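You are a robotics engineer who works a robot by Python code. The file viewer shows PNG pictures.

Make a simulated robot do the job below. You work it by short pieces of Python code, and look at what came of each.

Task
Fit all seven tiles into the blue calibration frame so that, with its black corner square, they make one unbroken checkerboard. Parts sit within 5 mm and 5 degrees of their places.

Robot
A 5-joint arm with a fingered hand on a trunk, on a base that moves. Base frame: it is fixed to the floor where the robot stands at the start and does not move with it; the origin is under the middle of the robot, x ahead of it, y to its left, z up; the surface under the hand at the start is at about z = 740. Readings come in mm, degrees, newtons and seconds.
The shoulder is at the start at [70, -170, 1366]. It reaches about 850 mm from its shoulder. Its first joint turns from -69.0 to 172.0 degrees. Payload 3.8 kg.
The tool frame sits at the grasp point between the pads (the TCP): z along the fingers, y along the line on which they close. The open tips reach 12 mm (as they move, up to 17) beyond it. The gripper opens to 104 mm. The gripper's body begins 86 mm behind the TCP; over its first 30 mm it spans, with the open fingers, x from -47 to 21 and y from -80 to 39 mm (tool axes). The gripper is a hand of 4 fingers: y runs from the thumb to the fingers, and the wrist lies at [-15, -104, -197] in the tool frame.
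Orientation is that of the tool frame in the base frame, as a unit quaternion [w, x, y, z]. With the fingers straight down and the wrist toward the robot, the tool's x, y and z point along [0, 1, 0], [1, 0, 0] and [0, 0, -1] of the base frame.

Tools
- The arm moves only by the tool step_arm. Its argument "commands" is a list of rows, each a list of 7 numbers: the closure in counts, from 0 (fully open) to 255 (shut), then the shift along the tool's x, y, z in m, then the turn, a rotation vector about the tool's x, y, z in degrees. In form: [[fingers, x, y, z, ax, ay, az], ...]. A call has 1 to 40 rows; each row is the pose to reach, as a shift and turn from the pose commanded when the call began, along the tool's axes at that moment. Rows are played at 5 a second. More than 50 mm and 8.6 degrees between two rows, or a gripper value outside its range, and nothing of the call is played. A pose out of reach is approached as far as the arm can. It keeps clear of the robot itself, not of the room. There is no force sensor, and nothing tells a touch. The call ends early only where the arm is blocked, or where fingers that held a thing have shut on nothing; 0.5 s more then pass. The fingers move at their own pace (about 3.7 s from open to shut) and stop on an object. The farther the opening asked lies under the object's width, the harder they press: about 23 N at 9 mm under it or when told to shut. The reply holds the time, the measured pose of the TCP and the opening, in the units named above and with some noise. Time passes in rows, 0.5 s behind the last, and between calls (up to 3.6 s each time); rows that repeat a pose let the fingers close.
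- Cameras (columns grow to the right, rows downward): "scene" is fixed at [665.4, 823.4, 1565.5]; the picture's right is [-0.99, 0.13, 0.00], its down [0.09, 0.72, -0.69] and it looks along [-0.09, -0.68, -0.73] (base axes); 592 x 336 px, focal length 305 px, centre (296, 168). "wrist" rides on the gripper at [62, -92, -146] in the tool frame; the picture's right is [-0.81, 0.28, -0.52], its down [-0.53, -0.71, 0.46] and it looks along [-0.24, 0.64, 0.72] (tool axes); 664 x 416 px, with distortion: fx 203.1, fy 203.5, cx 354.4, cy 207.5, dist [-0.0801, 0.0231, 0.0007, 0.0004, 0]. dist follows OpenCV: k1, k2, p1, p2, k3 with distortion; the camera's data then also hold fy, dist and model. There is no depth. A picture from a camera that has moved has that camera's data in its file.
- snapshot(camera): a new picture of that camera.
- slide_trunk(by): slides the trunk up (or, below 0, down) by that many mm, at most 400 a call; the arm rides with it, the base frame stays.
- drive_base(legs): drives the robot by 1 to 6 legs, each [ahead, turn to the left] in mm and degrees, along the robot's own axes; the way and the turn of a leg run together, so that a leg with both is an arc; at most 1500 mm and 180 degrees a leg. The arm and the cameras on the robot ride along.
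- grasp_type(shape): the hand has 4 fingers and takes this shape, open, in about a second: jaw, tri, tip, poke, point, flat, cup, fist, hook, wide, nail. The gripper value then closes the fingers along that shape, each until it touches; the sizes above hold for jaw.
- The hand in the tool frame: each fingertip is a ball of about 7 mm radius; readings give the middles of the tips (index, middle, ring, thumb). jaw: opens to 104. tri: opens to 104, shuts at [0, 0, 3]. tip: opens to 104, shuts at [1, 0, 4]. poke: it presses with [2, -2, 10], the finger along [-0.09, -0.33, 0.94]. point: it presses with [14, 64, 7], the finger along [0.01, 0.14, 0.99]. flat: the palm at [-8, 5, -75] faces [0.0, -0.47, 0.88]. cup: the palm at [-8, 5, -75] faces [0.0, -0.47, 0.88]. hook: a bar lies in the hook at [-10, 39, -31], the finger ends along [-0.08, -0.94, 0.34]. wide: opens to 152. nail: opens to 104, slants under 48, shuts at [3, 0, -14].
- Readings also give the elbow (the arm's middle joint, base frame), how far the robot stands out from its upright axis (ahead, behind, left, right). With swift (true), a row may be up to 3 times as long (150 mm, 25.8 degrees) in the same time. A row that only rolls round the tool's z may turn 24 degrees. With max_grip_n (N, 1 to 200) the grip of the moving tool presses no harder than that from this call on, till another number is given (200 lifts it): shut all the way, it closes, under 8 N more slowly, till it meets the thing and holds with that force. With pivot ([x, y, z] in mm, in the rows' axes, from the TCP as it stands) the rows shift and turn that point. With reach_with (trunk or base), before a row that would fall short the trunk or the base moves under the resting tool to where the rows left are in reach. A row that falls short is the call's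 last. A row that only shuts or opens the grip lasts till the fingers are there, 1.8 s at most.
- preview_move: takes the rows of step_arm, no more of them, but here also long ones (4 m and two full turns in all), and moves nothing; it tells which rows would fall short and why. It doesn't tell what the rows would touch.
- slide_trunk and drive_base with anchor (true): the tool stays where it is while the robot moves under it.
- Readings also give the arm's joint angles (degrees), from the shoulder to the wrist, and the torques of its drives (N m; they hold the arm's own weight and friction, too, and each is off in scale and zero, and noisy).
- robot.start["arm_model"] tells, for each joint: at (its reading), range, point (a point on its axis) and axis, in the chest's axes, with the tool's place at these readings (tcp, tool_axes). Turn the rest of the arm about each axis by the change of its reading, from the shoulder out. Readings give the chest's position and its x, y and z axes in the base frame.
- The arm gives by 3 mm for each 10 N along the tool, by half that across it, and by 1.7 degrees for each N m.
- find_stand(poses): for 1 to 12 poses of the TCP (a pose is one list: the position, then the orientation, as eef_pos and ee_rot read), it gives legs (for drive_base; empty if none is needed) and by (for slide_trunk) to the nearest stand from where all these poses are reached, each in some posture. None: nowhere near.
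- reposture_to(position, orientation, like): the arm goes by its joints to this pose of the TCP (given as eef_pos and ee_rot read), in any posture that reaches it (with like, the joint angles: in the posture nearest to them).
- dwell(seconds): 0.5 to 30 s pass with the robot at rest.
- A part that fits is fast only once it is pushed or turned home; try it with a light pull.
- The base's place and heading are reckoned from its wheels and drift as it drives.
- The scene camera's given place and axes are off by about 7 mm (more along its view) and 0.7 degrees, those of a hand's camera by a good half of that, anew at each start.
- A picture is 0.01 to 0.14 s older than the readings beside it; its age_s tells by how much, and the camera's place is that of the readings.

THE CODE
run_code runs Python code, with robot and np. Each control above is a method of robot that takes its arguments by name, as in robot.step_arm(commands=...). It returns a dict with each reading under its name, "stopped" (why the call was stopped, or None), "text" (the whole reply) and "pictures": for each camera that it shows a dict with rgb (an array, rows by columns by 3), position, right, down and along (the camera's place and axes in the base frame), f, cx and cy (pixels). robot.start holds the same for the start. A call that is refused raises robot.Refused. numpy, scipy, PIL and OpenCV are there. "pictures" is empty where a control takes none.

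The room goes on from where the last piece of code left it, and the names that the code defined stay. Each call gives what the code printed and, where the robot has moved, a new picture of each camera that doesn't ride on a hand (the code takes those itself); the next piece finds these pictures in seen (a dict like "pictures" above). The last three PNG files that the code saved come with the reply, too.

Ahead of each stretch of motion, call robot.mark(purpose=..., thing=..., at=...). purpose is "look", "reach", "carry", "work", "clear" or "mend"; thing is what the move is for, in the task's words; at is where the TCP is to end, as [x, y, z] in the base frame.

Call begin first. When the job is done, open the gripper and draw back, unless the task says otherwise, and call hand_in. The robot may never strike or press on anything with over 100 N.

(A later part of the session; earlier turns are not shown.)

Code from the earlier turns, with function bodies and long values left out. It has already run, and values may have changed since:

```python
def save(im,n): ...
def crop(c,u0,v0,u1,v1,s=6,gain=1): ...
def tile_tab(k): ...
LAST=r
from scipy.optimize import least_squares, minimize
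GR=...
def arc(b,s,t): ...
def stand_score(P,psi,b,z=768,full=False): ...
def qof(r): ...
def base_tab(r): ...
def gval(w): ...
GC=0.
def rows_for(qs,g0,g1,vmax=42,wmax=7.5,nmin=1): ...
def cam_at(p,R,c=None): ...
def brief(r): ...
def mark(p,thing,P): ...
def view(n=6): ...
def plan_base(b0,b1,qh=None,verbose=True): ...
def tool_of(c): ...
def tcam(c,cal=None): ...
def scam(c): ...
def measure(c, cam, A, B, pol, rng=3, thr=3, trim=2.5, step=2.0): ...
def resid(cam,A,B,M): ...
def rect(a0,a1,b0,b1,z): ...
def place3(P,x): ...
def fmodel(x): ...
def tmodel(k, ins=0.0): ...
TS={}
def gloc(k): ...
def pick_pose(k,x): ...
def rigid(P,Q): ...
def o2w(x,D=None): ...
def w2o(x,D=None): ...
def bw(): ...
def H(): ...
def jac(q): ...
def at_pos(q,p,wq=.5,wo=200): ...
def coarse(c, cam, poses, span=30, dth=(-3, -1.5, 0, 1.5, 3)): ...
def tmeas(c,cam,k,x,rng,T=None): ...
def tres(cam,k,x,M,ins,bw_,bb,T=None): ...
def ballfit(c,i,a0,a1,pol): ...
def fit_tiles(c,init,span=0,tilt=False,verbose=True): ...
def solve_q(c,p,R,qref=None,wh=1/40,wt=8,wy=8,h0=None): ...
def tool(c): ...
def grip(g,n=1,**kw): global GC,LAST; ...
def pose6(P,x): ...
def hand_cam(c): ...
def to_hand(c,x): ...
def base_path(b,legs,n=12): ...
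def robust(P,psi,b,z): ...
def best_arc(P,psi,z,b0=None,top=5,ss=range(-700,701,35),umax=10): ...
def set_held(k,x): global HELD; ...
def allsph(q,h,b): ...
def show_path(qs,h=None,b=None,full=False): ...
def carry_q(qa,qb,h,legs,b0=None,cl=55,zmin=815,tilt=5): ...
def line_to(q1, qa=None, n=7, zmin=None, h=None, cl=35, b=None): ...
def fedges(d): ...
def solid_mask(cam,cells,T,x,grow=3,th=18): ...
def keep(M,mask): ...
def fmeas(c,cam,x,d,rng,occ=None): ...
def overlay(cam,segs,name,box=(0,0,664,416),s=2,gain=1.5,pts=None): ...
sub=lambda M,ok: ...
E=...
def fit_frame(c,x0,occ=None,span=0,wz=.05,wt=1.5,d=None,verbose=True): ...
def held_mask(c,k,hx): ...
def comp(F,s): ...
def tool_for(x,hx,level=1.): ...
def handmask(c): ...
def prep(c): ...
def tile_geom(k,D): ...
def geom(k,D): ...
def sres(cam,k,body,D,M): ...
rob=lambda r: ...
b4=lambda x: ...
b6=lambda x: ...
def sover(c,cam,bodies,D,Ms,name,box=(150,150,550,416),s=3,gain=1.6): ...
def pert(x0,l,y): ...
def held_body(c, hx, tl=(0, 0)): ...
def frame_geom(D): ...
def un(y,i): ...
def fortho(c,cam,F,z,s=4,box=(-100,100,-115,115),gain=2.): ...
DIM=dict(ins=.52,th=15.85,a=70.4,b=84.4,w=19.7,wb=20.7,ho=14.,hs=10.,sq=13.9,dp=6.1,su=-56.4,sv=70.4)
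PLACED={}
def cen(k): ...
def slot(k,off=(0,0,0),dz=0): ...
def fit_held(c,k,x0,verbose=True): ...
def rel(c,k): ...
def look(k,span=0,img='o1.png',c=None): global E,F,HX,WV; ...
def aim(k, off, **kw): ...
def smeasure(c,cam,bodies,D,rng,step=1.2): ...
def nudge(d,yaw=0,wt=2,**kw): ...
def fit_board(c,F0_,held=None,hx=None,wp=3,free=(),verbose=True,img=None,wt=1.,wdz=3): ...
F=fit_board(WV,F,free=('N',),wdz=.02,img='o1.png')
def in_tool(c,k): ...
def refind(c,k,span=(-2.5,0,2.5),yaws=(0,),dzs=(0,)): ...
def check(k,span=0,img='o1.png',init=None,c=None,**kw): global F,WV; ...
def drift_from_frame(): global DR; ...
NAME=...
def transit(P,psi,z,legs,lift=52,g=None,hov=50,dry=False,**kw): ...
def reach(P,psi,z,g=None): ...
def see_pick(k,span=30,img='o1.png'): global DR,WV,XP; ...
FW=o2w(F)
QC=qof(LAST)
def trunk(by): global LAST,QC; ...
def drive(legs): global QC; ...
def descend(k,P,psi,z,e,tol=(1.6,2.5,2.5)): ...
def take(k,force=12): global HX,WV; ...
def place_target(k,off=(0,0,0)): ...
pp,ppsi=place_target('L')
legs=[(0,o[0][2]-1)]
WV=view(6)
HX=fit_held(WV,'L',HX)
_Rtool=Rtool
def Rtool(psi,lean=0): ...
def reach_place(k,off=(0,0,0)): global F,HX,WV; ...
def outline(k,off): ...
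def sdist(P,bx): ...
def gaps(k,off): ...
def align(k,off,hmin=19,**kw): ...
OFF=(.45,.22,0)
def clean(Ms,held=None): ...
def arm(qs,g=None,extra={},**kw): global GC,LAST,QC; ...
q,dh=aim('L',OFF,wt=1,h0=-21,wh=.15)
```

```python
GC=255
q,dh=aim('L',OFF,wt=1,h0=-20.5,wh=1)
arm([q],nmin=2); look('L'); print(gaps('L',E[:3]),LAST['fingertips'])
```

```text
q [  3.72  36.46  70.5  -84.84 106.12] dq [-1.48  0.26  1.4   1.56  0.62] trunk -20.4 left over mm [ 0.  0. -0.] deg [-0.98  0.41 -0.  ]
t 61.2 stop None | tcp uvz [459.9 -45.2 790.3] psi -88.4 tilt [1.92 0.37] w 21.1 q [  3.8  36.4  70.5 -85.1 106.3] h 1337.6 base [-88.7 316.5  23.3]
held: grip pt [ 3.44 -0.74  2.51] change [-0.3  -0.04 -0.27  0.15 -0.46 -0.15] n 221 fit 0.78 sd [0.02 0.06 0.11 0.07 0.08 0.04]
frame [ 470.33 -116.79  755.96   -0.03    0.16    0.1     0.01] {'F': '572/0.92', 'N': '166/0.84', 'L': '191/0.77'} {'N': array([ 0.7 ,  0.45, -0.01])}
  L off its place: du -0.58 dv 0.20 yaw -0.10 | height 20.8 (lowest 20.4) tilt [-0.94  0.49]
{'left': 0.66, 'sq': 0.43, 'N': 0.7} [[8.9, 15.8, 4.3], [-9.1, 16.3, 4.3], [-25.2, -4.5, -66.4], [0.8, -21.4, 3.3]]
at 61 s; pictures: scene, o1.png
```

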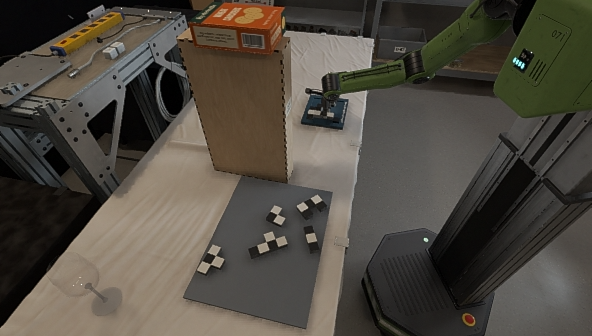

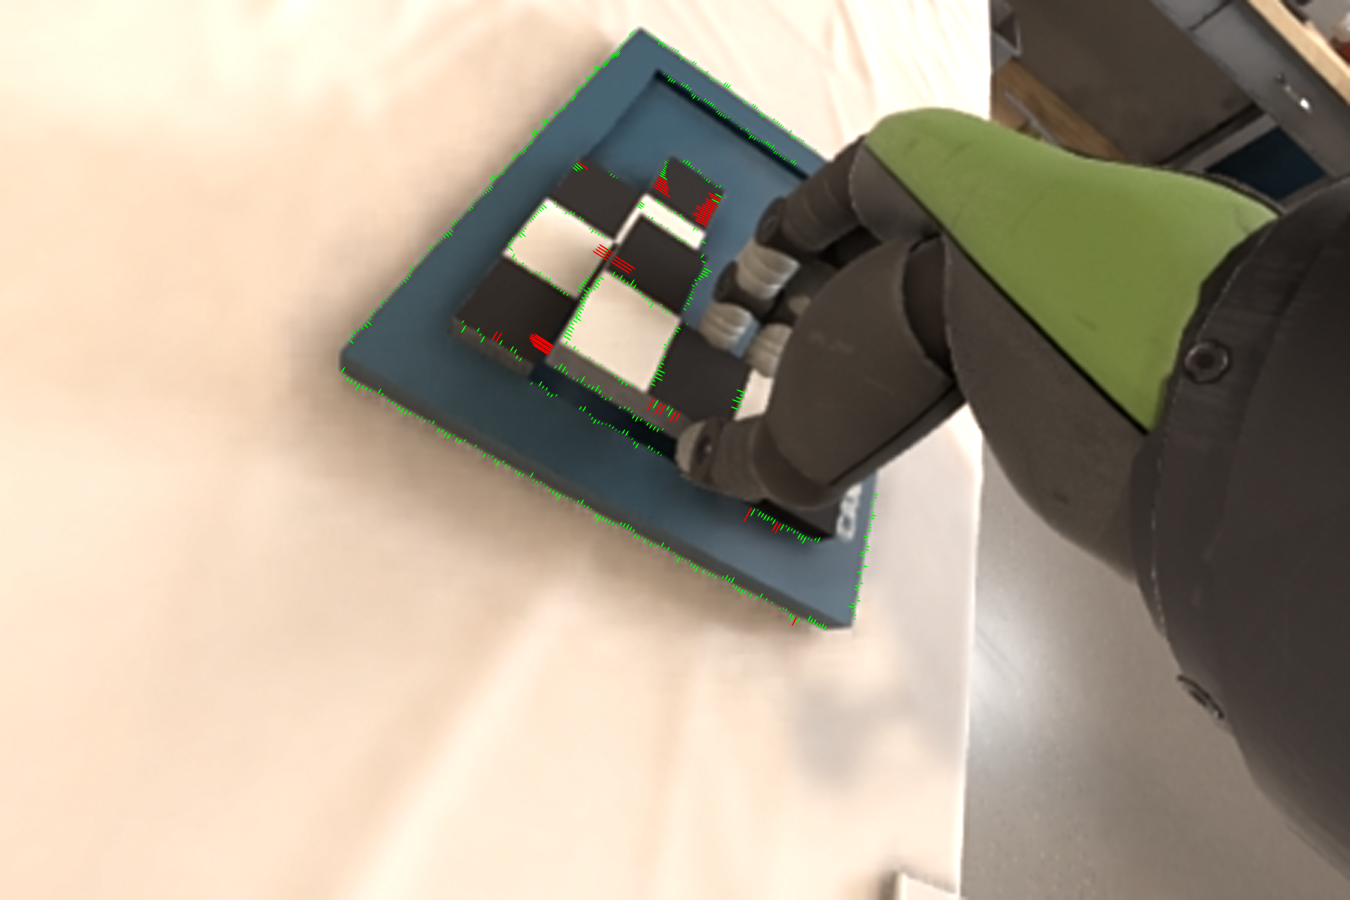

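```python
nudge([.9,0,0]); look('L',img=None); g=gaps('L',E[:3]); print(g)
assert min(g.values())>.35
print(LAST['joint torques'])
trunk(1.2-E[3]); look('L',span=4); print(gaps('L',E[:3]),LAST['joint torques'])
```

```text
q [  3.92  36.44  70.26 -84.75 106.01] dq [ 0.2  -0.02 -0.24  0.09 -0.11] trunk -0.0 left over mm [-0. -0.  0.] deg [ 0.05 -0.02  0.  ]
t 61.7 stop None | tcp uvz [462.5 -45.8 788.9] psi -88.4 tilt [1.9  0.26] w 21.1 q [  4.1  36.4  70.  -84.9 106.1] h 1337.6 base [-88.5 316.6  23.3]
held: grip pt [ 3.38 -0.75  2.85] change [-0.06 -0.01  0.34 -0.18 -0.13  0.44] n 209 fit 0.83 sd [0.02 0.06 0.1  0.07 0.08 0.04]
frame [ 469.23 -116.07  755.16    0.03    0.1     0.02    0.02] {'F': '574/0.93', 'N': '152/0.84', 'L': '136/0.84'} {'N': array([ 0.69,  0.45, -0.  ])}
  L off its place: du 0.45 dv 0.08 yaw -0.54 | height 19.6 (lowest 18.9) tilt [-1.01  0.74]
{'left': 0.4, 'sq': 1.41, 'N': 0.33}
Traceback (most recent call last):
  File "code59", line 3, in <module>
    assert min(g.values())>.35
           ^^^^^^^^^^^^^^^^^^^
AssertionError
at 62 s; pictures: scene
```

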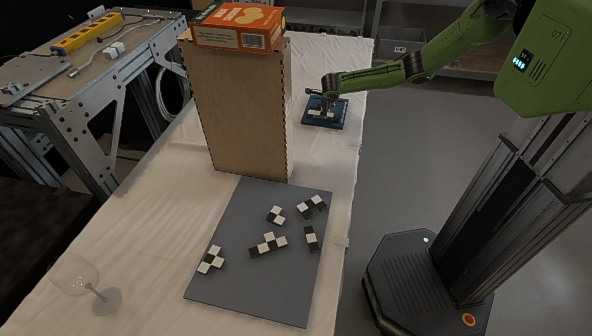

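```python
def insert(k,steps=(12.5,1.2)):
    for s in steps:
        h0=HX.copy(); trunk(s-E[3]); look(k,span=2); print(gaps(k,E[:3]),LAST['joint torques'])
        if E[3]>s+1.3: print('HELD UP'); return False
    return True
insert('L')
```

```text
t 62.5 stop None | tcp uvz [462.3 -45.9 781.1] psi -88.3 tilt [1.9  0.26] w 21.1 q [  4.1  36.4  70.  -84.8 106.1] h 1331.0 base [-89.6 316.8  23.3]
held: grip pt [ 3.28 -0.66  3.13] change [-0.09  0.1   0.28 -0.15  0.    0.09] n 200 fit 0.82 sd [0.02 0.05 0.09 0.06 0.08 0.04]
frame [ 470.09 -117.79  756.32   -0.      0.11    0.04    0.02] {'F': '581/0.92', 'N': '161/0.85', 'L': '136/0.84'} {'N': array([ 0.69,  0.43, -0.  ])}
  L off its place: du 0.62 dv -0.38 yaw -0.62 | height 12.4 (lowest 11.7) tilt [-1.16  0.69]
{'left': 0.8, 'sq': 1.58, 'N': -0.18} [6.01, 11.03, -0.2, 1.9, -0.05, 0.12, 0.2]
t 63.2 stop None | tcp uvz [462.3 -45.7 770.3] psi -88.3 tilt [1.88 0.15] w 21.0 q [  4.1  36.3  70.  -84.8 106.1] h 1319.1 base [-88.2 316.3  23.3]
held: grip pt [ 3.49 -1.13  2.34] change [ 0.21 -0.48 -0.79  0.93  2.06 -1.34] n 105 fit 0.87 sd [0.07 0.17 0.21 0.12 0.16 0.09]
frame [ 469.96 -117.08  756.71   -0.06    0.12    0.05    0.02] {'F': '538/0.93', 'N': '185/0.92', 'L': '112/0.80'} {'N': array([ 0.69,  0.45, -0.01])}
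  L off its place: du 1.52 dv 1.18 yaw 0.76 | height 1.9 (lowest 0.8) tilt [-0.16 -1.37]
{'left': -0.69, 'sq': 2.27, 'N': -0.2} [6.0, 10.06, -0.14, 2.04, -0.01, 0.11, 0.2]
at 63 s; pictures: scene, o1.png
```

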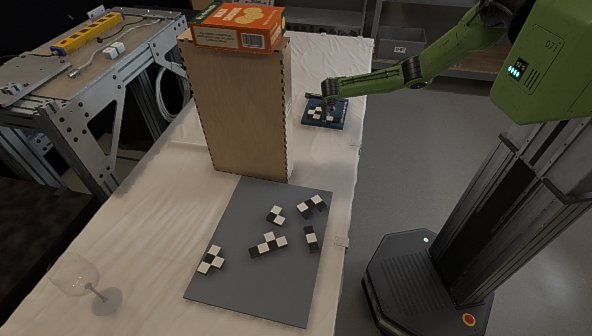

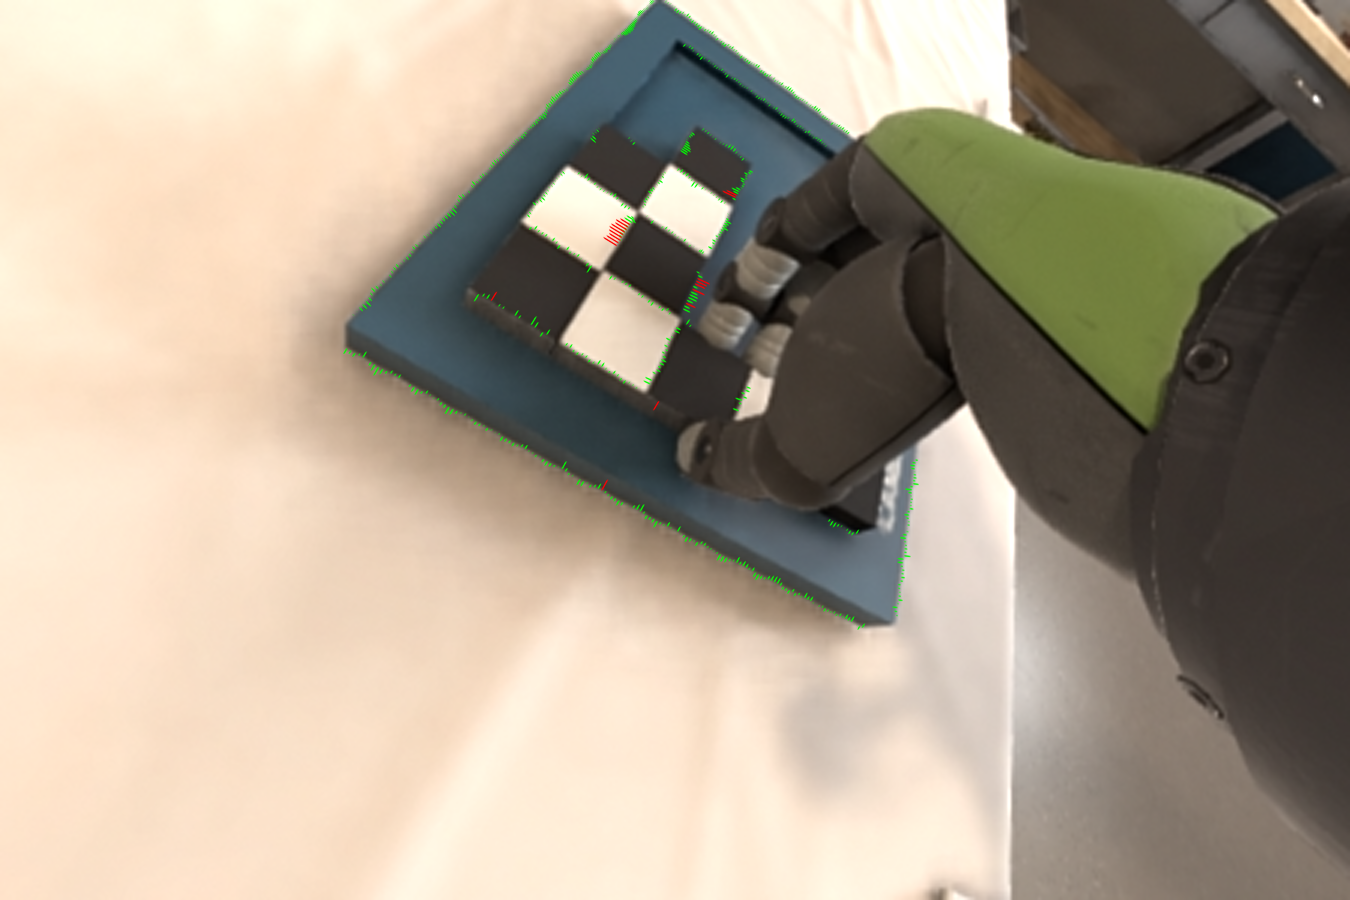

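```python
mark('clear',NAME['L'],[462,-46,825])
grip(gval(40)); set_held(None,None); check('L',init=(.5,0,0)); print(gaps('L',PLACED['L']))
save(fortho(WV,WV['Fcam'],F,10,5,(-80,80,-20,100)),'o2.png')
```

```text
t 64.4 stop None | tcp uvz [462.1 -45.5 770.4] psi -88.4 tilt [2.   0.13] w 39.4 q [  4.1  36.3  70.  -84.7 106.1] h 1319.4 base [-88.6 316.6  23.3]
[[9.1, 27.0, 4.1], [-9.3, 26.9, 4.6], [-24.2, -7.2, -57.3], [0.2, -28.6, 2.6]]
frame [ 469.94 -117.06  756.61   -0.04    0.11    0.06    0.01] {'F': '531/0.93', 'N': '182/0.88', 'L': '88/0.88'} {'N': array([ 0.7 ,  0.45, -0.  ]), 'L': array([0.4 , 0.68, 0.04])}
{'left': 0.24, 'sq': 1.4, 'N': 1.25}
at 64 s; pictures: scene, o1.png, o2.png
```

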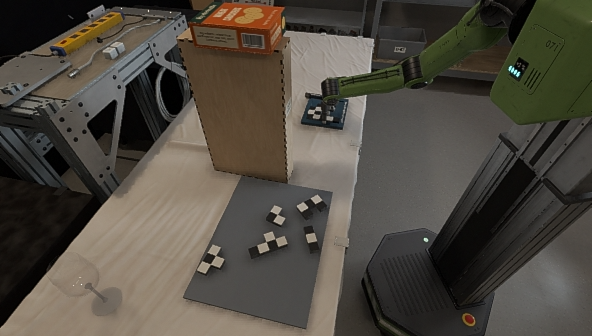

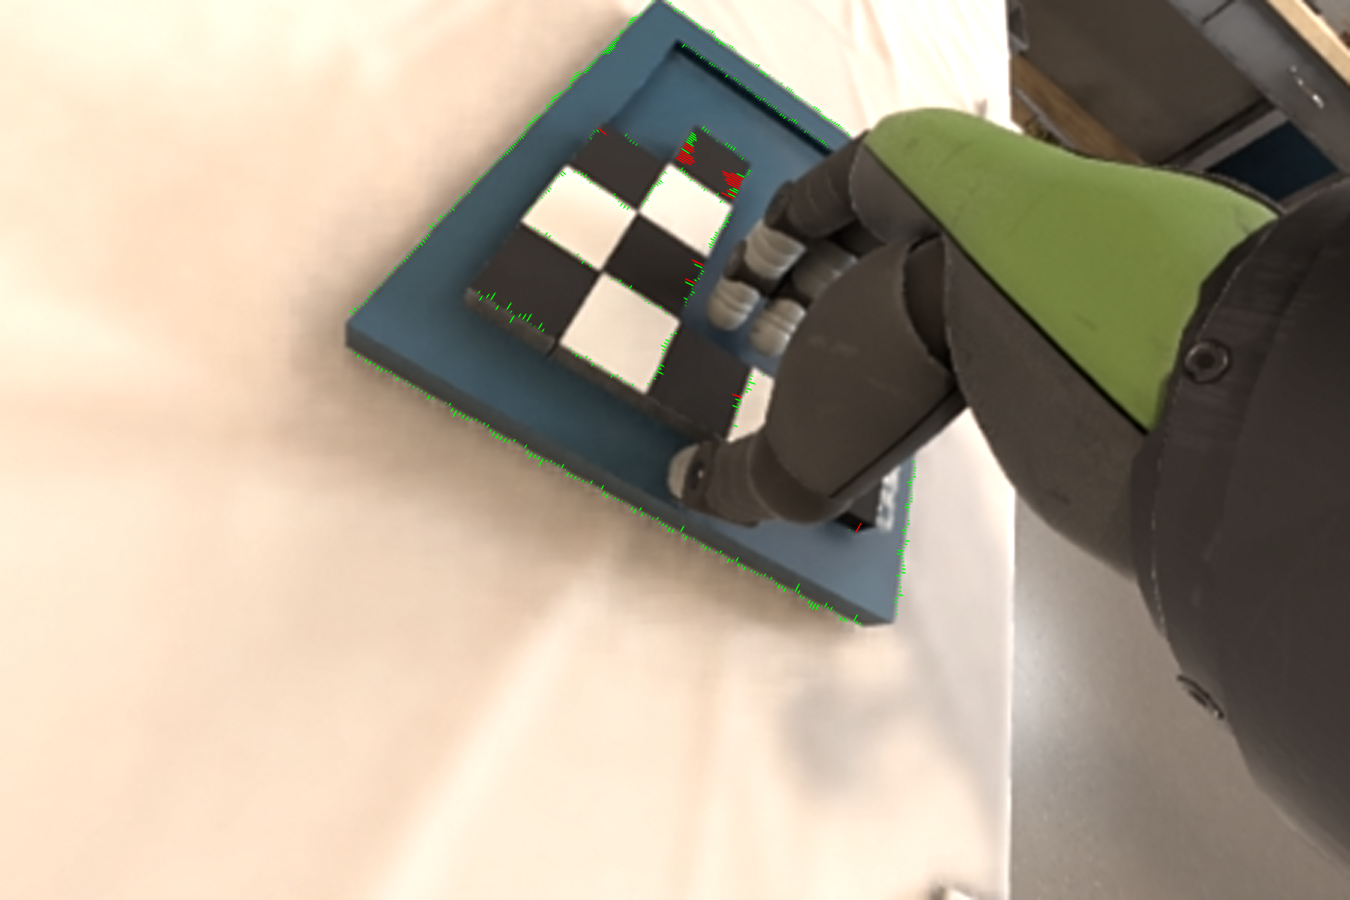

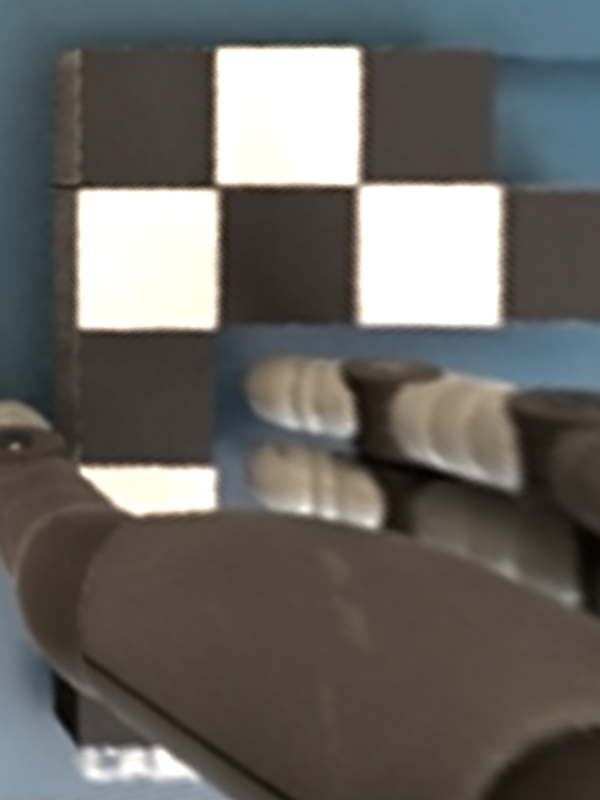

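```python
def bodies_in_hand(c):
    cm=c['Fcam']; hc=hand_cam(c); M=np.stack([cm[k_] for k_ in('right','down','along')],1)@np.stack([hc[k_] for k_ in('right','down','along')])
    return {k:(M.T@R,M.T@(t-cm['position'])+hc['position']) for k,(R,t) in c['bs'].items()}
def fit_held(c,k,x0,verbose=True,others={},wp=.15):
    cam=hand_cam(c); l=np.r_[gloc(k)[0],0]; best=None
    for a in(0,-3.5,3.5):
        y=np.r_[0,0,0,0,0,a]
        for rng in((2.5,1.5,1.25) if a==0 else(3,2,1.5,1.25)):
            M=clean({k:smeasure(c,cam,dict(others,**{k:b6(pert(x0,l,y))}),DIM,rng)[k]},k)[k]
            s=least_squares(lambda y:np.r_[rob(sres(cam,k,b6(pert(x0,l,y)),DIM,M))*M[4],y*([.02,.02,1,1,.5,.01] if rng>2 else np.r_[1,1,3,1,1,.5]*wp)],y); y=s.x
        sc=(M[4]*np.exp(-(sres(cam,k,b6(pert(x0,l,y)),DIM,M)/.25)**2)).sum()
        if best is None or sc>best[0]+2: best=(sc,y,M,s)
    sc,y,M,s=best; x=pert(x0,l,y)
    if verbose: print('held: grip pt',pose6(l,x),'change',y,'n %d fit %.2f'%(len(M[0]),sc/M[4].sum()),'sd',.1*np.sqrt(np.diag(np.linalg.inv(s.jac.T@s.jac))))
    return x
def look(k,span=0,img='o1.png',c=None,free=()):
    global HX,F,WV,E
    WV=c or view(8); prep(WV)
    if span: F=fit_frame(WV,F,held_mask(WV,k,HX),span=span,verbose=False,wz=.5)
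    F=fit_board(WV,F,k,HX,verbose=False); HX=fit_held(WV,k,HX,others=bodies_in_hand(WV)); set_held(k,HX)
    F=fit_board(WV,F,k,HX,img=img,free=free); E=rel(WV,k); return E
def take(k,under=5.5):
    global HX,WV
    x=XP[k]; h=to_hand(WV,x); l=np.r_[gloc(k)[0],0]; g=pose6(l,h)
    grip(gval(GR[k][2]*28-1-under),max_grip_n=200)
    WV=view(6); HX=fit_held(WV,k,pert(h,l,np.r_[0,-.5-g[1],0,0,0,0])); set_held(k,HX); save(crop(WV,230,150,450,350,5,1.6),'o2.png')
DR=np.array([-7,1.5,1.3]); FW=o2w(F); print(FW)
P,psi=pick_pose('U',TS['U']); o=best_arc(P,psi,767,ss=[0],top=3)
mark('clear',NAME['L'],[462,-46,822]); trunk(52)
mark('reach',NAME['U'],[*w2o([*P,0])[:2],767])
transit(P,psi,767,[(0,o[0][2]+.5)],lift=0,g=gval(40))
reach(P,psi-.7,767)
P,psi,z,e=see_pick('U')
```

```text
[ 465.47 -104.87  756.61    1.26]
leg 0 48.4 -> [-103.  316.   73.] robust 0.79 score 1.20 [-48.  65. 105. -33.  85.] 1280 box 91 slope 0.136
leg 0 24.4 -> [-103.  316.   49.] robust 0.62 score 0.87 [-54. 131. 124. -36. 133.] 1113 box 52 slope -0.180
leg 0 27.4 -> [-103.  316.   52.] robust 0.49 score 0.74 [-55. 124. 124. -38. 129.] 1129 box 45 slope -0.226
t 65.6 stop None | tcp uvz [462.3 -47.  822.8] psi -88.5 tilt [1.9  0.26] w 39.5 q [  4.1  36.3  70.  -84.8 106.1] h 1370.8 base [-89.9 317.   23.3]
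stand [-104.  316.   74.] (1.2, array([-47.82,  63.  , 103.99, -31.7 ,  83.79]), np.float64(1286.6881699154328), np.float64(91.05658215759686), np.float64(0.10335931326792445))
carry [-34.  40. 109. -69.  94.] [ 256. -420.  820.] psi -69.0
rows 7 box clear 128 lowest 807 tilt 5
t 67.9 stop None | tcp uvz [311.7  31.7 820.4] psi -45.4 tilt [ 1.51 -4.95] w 39.5 q [-34.5  40.2 109.4 -68.4  94.7] h 1370.8 base [-90.  317.1  23.3]
t 70.7 stop None | tcp uvz [389.7 420.6 819.6] psi 2.1 tilt [ 1.57 -4.93] w 39.5 q [-34.5  40.1 109.3 -68.4  94.6] h 1370.8 base [-89.8 317.2  70.9]
[-104.    316.61   72.22] (1.2, array([-49.27,  67.23, 107.21, -33.96,  87.76]), np.float64(1270.2246265803665), np.float64(91.81022883115884), np.float64(0.14130785925812625))
rows 7 box clear 91 lowest 813 tilt 4
t 73.1 stop None | tcp uvz [443.7 437.9 868.2] psi 44.5 tilt [0.16 0.03] w 39.5 q [-49.5  67.5 107.3 -33.9  88.3] h 1370.8 base [-89.8 317.2  70.9]
med res 0.05 tilt [ 0.12 -0.05] {'T': (array([683.24, 686.72, 763.57, -97.56]), 116), 'Y': (array([ 564.56,  609.75,  763.57, -145.46]), 165), 'V': (array([520.47, 491.74, 763.57, -14.98]), 48), 'I': (array([400.86, 557.5 , 763.57, -64.55]), 77), 'U': (array([ 461.97,  428.2 ,  763.57, -133.85]), 100)}
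drift [-12.55  -1.16   0.58] | tile off the hand x,y [7.17 4.05] yaw 0.9 below 104.1 tilt [ 0.07 -0.06]
at 73 s; pictures: scene, o1.png
```

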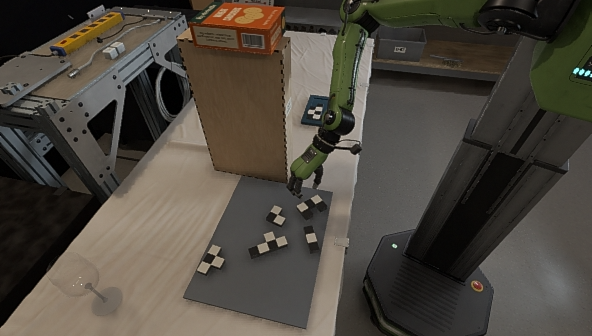

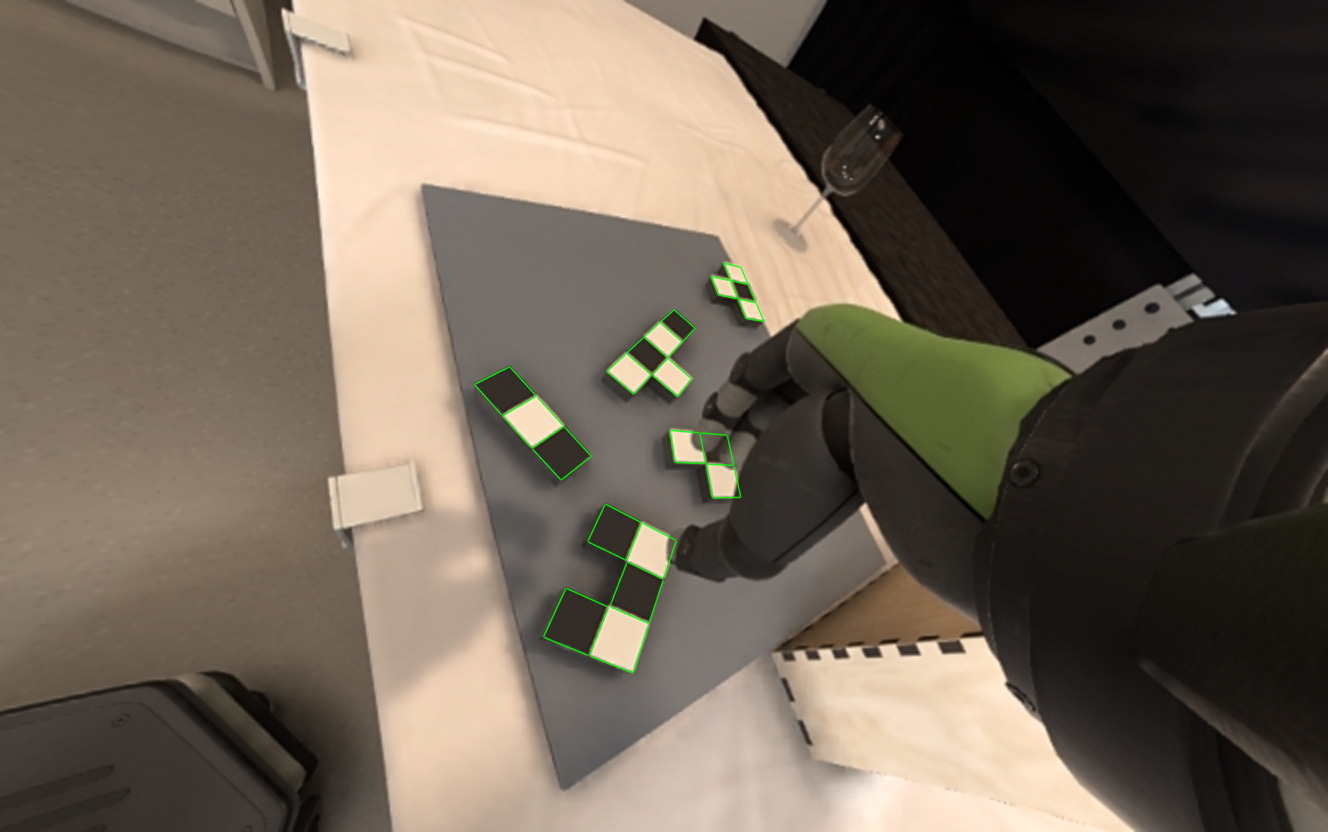

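```python
for j in('I','U'): TS[j]=o2w(XP[j],rigid(np.array([XP[k][:2] for k in 'TYV']),np.array([TS[k][:2] for k in 'TYV'])))
P,psi,z,e=descend('U',P,psi,z,e)
take('U')
pp,ppsi=place_target('U'); print(pp,ppsi,bw())
o=best_arc(pp[:2],ppsi,pp[2],ss=[0],top=3)
```

```text
q [-50.04  69.84 109.   -34.98  89.71] dq [-0.77  2.61  1.78 -1.02  1.96] trunk -111.3 left over mm [-0. -0.  0.] deg [-0. -0.  0.]
t 73.9 stop None | tcp uvz [441.  445.4 877.9] psi 45.4 tilt [0.06 0.1 ] w 39.5 q [-50.3  70.2 109.1 -35.   90.4] h 1370.8 base [-89.8 317.4  70.9]
med res 0.043 tilt [ 0.15 -0.07] {'T': (array([682.95, 685.41, 764.36, -97.77]), 115), 'Y': (array([ 564.08,  608.52,  764.36, -145.6 ]), 165), 'V': (array([519.93, 490.68, 764.36, -15.19]), 60), 'I': (array([400.27, 556.42, 764.36, -64.56]), 77), 'U': (array([ 461.24,  427.14,  764.36, -133.83]), 100)}
drift [-11.36   2.56   0.46] | tile off the hand x,y [-0.3  -0.51] yaw 0.1 below 113.8 tilt [0.01 0.04]
t 75.7 stop None | tcp uvz [441.4 446.1 767.2] psi 45.4 tilt [0.06 0.1 ] w 39.5 q [-50.3  70.4 109.2 -35.1  90.5] h 1259.2 base [-89.1 315.3  70.9]
med res 0.041 tilt [ 0.24 -0.05] {'T': (array([681.71, 685.43, 763.45, -97.49]), 110), 'Y': (array([ 563.23,  608.42,  763.45, -145.43]), 165), 'V': (array([519.73, 490.78, 763.45, -15.09]), 0), 'I': (array([399.5 , 556.16, 763.45, -64.46]), 77), 'U': (array([ 460.78,  426.87,  763.45, -133.85]), 57)}
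drift [-10.75   2.68   0.48] | tile off the hand x,y [-0.69 -0.71] yaw 0.0 below 3.9 tilt [-0.01  0.12]
t 77.0 stop None | tcp uvz [441.6 446.4 766.8] psi 45.4 tilt [0.06 0.1 ] w 26.5 q [-50.2  70.2 109.  -34.9  90.3] h 1259.3 base [-89.  316.4  70.9]
[[8.7, 18.9, 4.4], [-8.5, 19.3, 3.0], [-25.0, -7.6, -61.0], [0.5, -18.2, 1.8]]
held: grip pt [-0.61  3.04  2.95] change [ 0.08  3.54 -1.    0.14  0.04  2.23] n 145 fit 0.82 sd [0.08 0.04 0.15 0.14 0.12 0.06]
[ 436.85 -116.43  769.55] -87.22696100458666 [-102.38  318.3    71.37]
leg 0 -52.4 -> [-102.  318.   19.] robust 1.20 score 1.20 [  9.  37.  57. -74.  98.] 1335 box 221 slope -0.113
leg 0 -55.4 -> [-102.  318.   16.] robust 1.11 score 1.20 [ 10.  37.  66. -82.  95.] 1296 box 221 slope -0.100
leg 0 -49.4 -> [-102.  318.   22.] robust 0.95 score 1.20 [  9.  37.  47. -66. 100.] 1368 box 221 slope -0.130
at 77 s; pictures: scene, o1.png, o2.png
```

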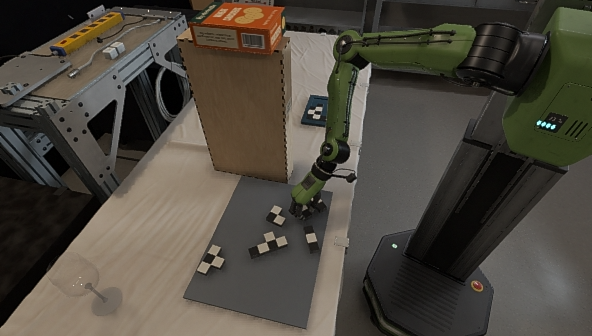

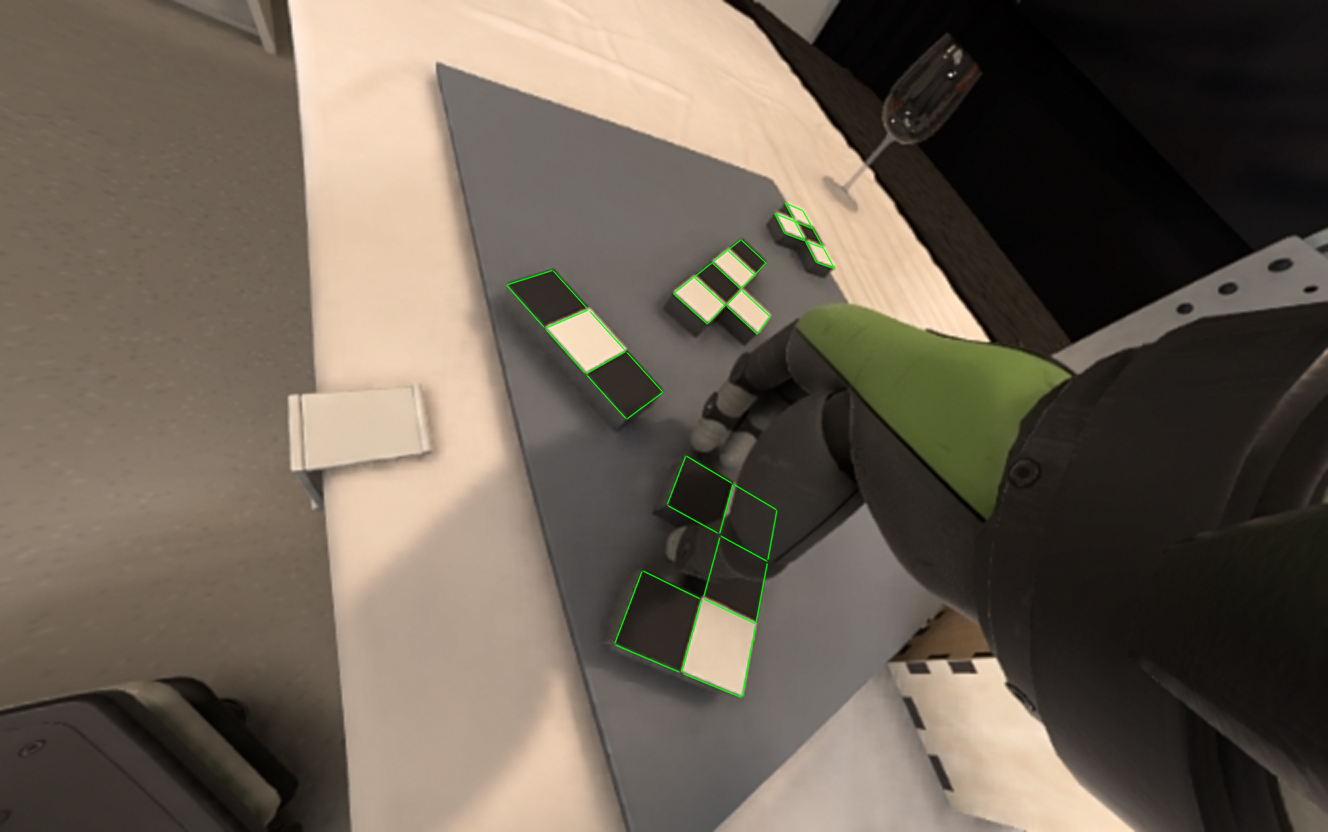

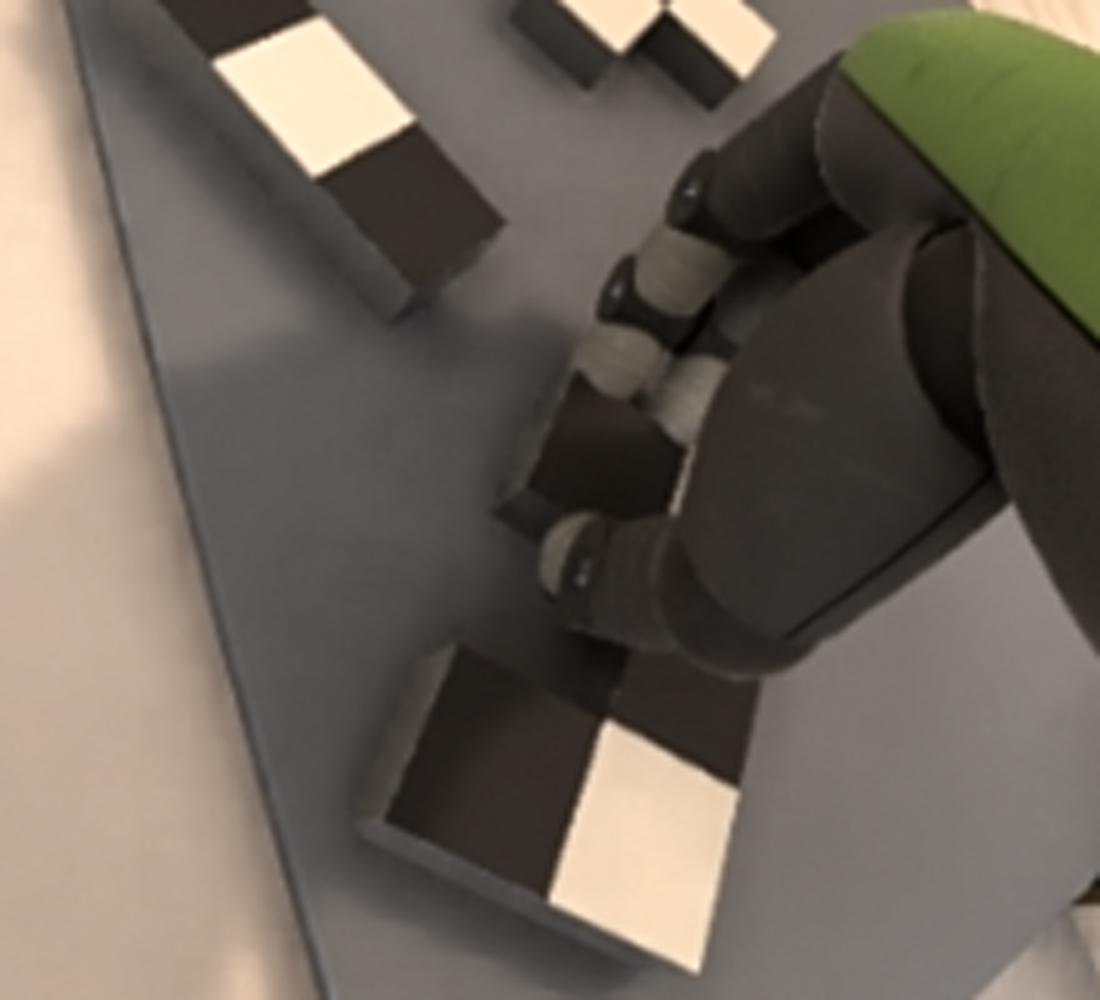

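```python
grip(gval(18))
WV=view(6); HX=fit_held(WV,'U',HX); set_held('U',HX); save(crop(WV,230,150,450,350,5,1.6),'o2.png')
```

```text
t 77.7 stop None | tcp uvz [441.5 446.6 766.9] psi 45.4 tilt [0.06 0.1 ] w 23.9 q [-50.2  70.2 109.  -35.   90.3] h 1259.3 base [-89.1 316.3  70.9]
[[9.0, 19.3, 3.4], [-8.5, 19.3, 3.0], [-24.8, -5.6, -64.1], [0.5, -18.2, 1.8]]
held: grip pt [-0.57  2.43  2.64] change [ 0.04 -0.62 -0.3  -0.45  0.03 -0.66] n 149 fit 0.83 sd [0.08 0.04 0.14 0.14 0.12 0.06]
at 78 s; pictures: scene, o2.png
```

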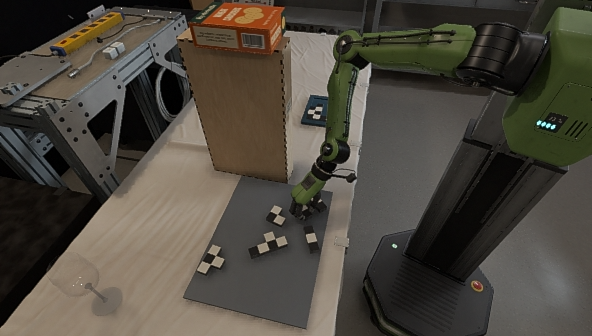

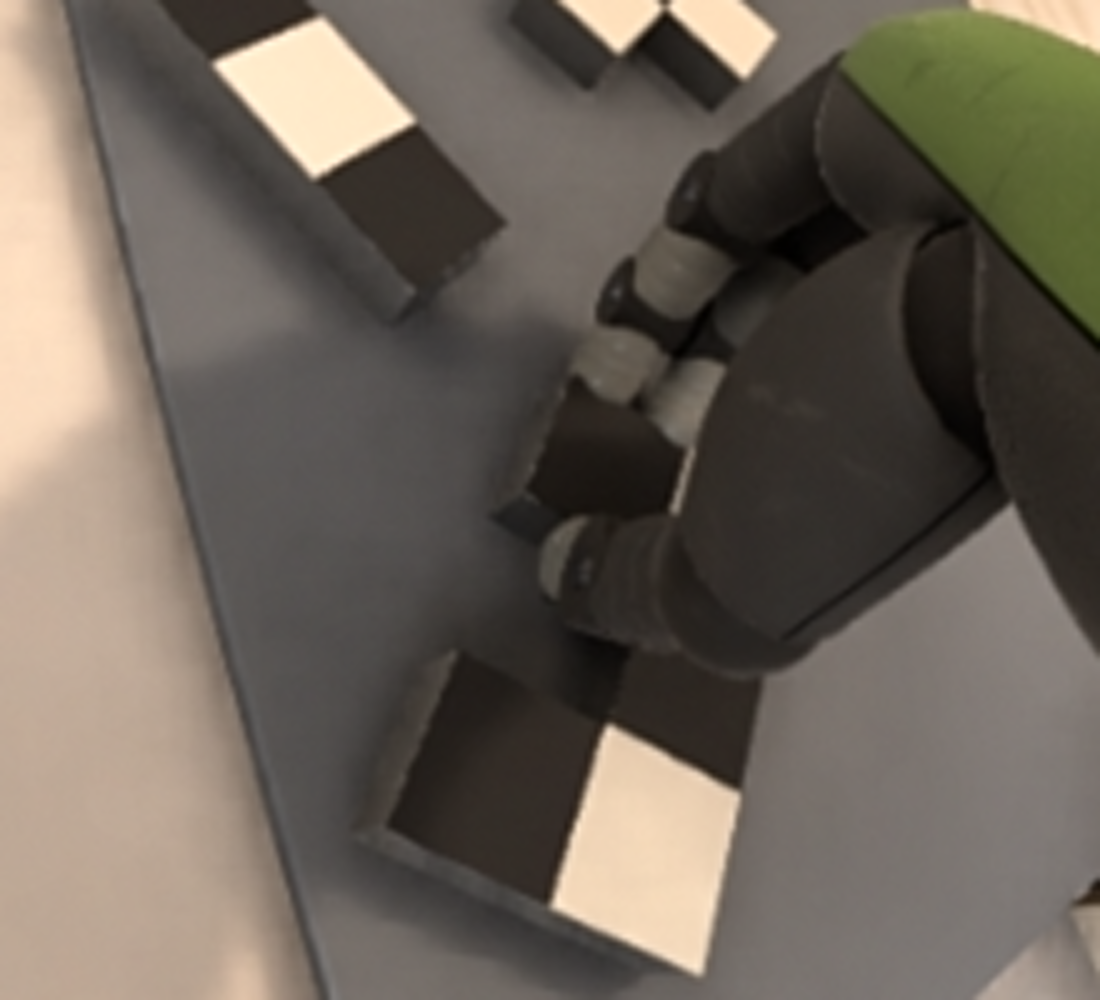

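```python
legs=[(0,-53)]
f=stand_score(pp[:2],ppsi,arc(bw(),*legs[0]),pp[2],True); print(f)
mark('carry',NAME['U'],[*w2o([*pp[:2],0])[:2],pp[2]])
trunk(f[2]+52-H())
WV=view(6); HX=fit_held(WV,'U',HX); set_held('U',HX); save(crop(WV,230,150,450,350,5,1.6),'o2.png')
transit(pp[:2],ppsi,pp[2],legs,lift=0,hov=45,zmin=825,dry=True)
```

```text
(1.2, array([  9.04,  37.21,  59.15, -75.72,  97.03]), np.float64(1327.6852483661132), np.float64(220.58680243487947), np.float64(-0.10983957881465083))
t 79.7 stop None | tcp uvz [442.5 446.  887.2] psi 45.4 tilt [0.06 0.1 ] w 24.2 q [-50.3  70.4 109.1 -35.   90.5] h 1379.8 base [-89.  317.1  70.9]
held: grip pt [-0.35  2.13  2.37] change [ 0.22 -0.3  -0.27 -1.21  1.2  -1.53] n 217 fit 0.84 sd [0.03 0.02 0.08 0.08 0.06 0.03]
stand [-102.  319.   18.] (1.2, array([  9.1 ,  37.22,  58.9 , -75.52,  96.99]), np.float64(1328.1840559231348), np.float64(220.58685648576972), np.float64(-0.10999803097681016))
carry [-35.  41. 110. -67.  92.] [ 259. -416.  832.] psi -65.0
rows 7 box clear 92 lowest 808 tilt 5
at 80 s; pictures: scene, o2.png
```

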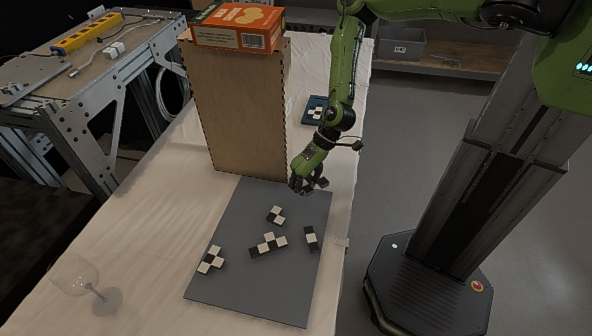

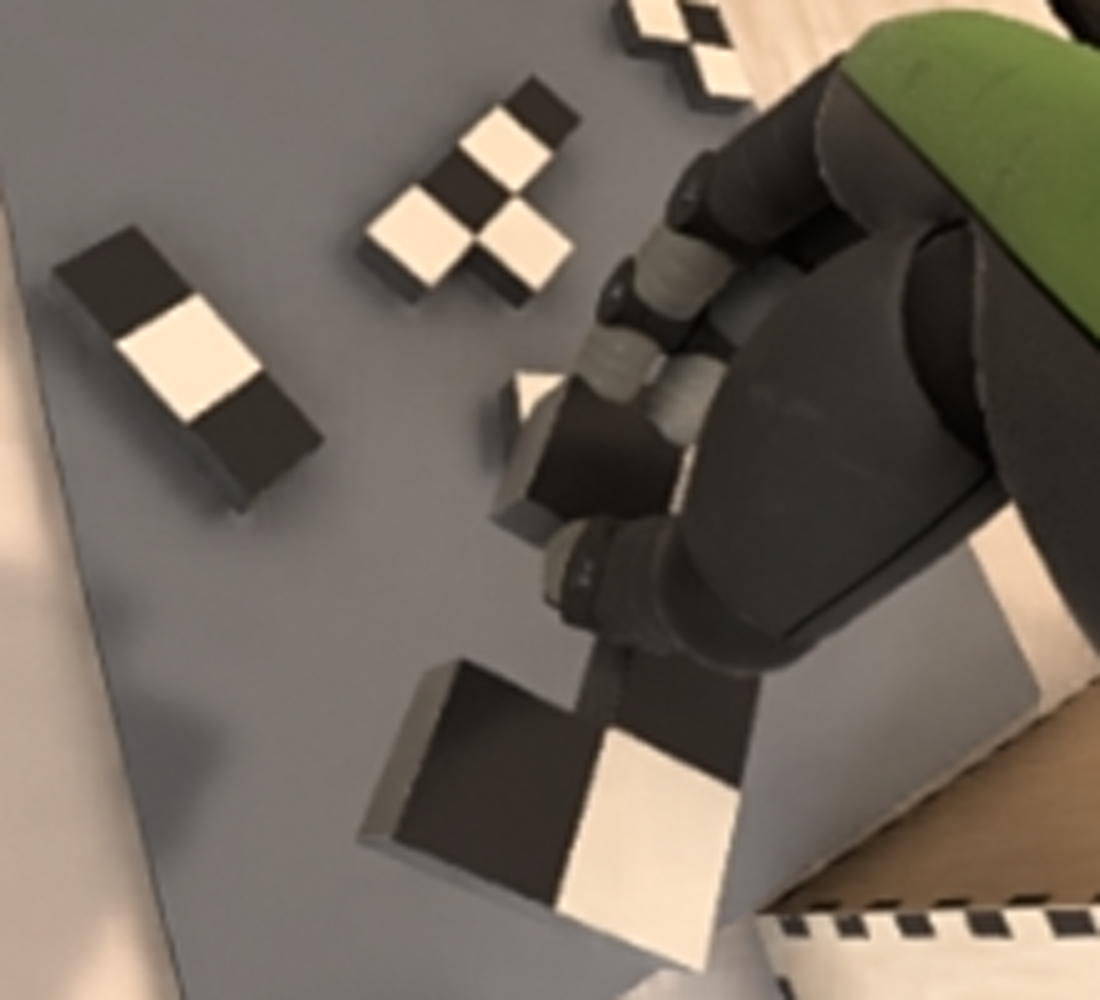

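```python
def reach_place(k,off=(0,0,0),span=30):
    global F
    F=w2o(FW); look(k,span=span,img='o2.png')
    print('frame off the reckoning',F-w2o(FW))
    assert len(WV['Ms']['F'][0])>150
    p,R=tool_for(comp(F,slot(k,off)),HX); f=stand_score(p[:2],R,base_tab(LAST),p[2],True); print(f)
    q,dh=aim(k,off,wt=3,wh=1/400); assert dh<-24 and np.abs(q-f[1]).max()<8
    qs=line_to(q); cl,lo=show_path(qs); assert cl>25 and lo>775
    arm(qs)
transit(pp[:2],ppsi,pp[2],legs,lift=0,hov=45,zmin=825)
OFF=(-.1,.35,0); print(gaps('U',OFF))
reach_place('U',OFF)
look('U',span=10,free=('L',))
```

```text
stand [-102.  319.   18.] (1.2, array([  9.1 ,  37.22,  58.9 , -75.52,  96.99]), np.float64(1328.1840559231348), np.float64(220.58685648576972), np.float64(-0.10999803097681016))
carry [-35.  41. 110. -67.  92.] [ 259. -416.  832.] psi -65.0
rows 7 box clear 92 lowest 808 tilt 5
t 81.5 stop None | tcp uvz [387.7 422.5 830.8] psi 5.9 tilt [ 1.02 -4.7 ] w 24.6 q [-34.9  40.5 110.1 -67.2  91.5] h 1380.3 base [-88.9 316.8  70.9]
t 84.3 stop None | tcp uvz [282.6  -3.5 832.3] psi -47.3 tilt [ 1.16 -4.79] w 24.6 q [-34.9  40.6 110.1 -67.   91.5] h 1380.2 base [-88.9 316.7  17.5]
{'near': 0.84, 'sq': 0.67, 'L': 1.33}
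held: grip pt [-0.55  2.4   2.34] change [-0.2   0.27 -0.03  1.25  0.54  0.16] n 237 fit 0.85 sd [0.02 0.02 0.07 0.06 0.05 0.02]
frame [ 474.06 -112.38  756.35    0.3     0.26    0.05   -0.05] {'F': '791/0.87', 'N': '152/0.84', 'L': '119/0.80', 'U': '237/0.85'} {'N': array([ 0.62,  0.45, -0.02]), 'L': array([0.43, 0.65, 0.02])}
  U off its place: du -175.27 dv 106.07 yaw 42.84 | height 64.2 (lowest 59.6) tilt [ 5.69 -1.15]
frame off the reckoning [-1.24 -0.82 -0.26 -0.48]
(1.2, array([ 11.2 ,  37.14,  58.29, -79.32,  96.43]), np.float64(1318.7003640542962), np.float64(220.47575864193368), np.float64(-0.10779096079403931))
q [ 10.97  37.2   58.97 -79.87  96.53] dq [ 45.87  -3.4  -51.13 -12.87   5.03] trunk -62.8 left over mm [ 0.  0. -0.] deg [-0.  0. -0.]
rows 8 box clear 190 lowest 808 tilt 4
t 86.3 stop None | tcp uvz [ 445.5 -122.   831.1] psi -90.3 tilt [-2.09  0.04] w 24.4 q [ 11.3  37.2  58.7 -80.1  96.4] h 1380.3 base [-89.1 316.5  17.6]
held: grip pt [-0.14  2.35  2.42] change [ 0.41 -0.05  0.08 -0.02 -0.25  0.71] n 190 fit 0.82 sd [0.05 0.02 0.11 0.06 0.09 0.03]
frame [ 472.33 -114.32  756.55    0.26    0.19    0.03    0.02] {'F': '571/0.89', 'N': '153/0.85', 'L': '134/0.86', 'U': '190/0.82'} {'N': array([ 0.68,  0.45, -0.01]), 'L': array([0.36, 0.67, 0.04])}
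  U off its place: du 2.97 dv 1.54 yaw -0.82 | height 62.9 (lowest 62.8) tilt [0.02 0.46]
at 86 s; pictures: scene, o2.png, o1.png
```

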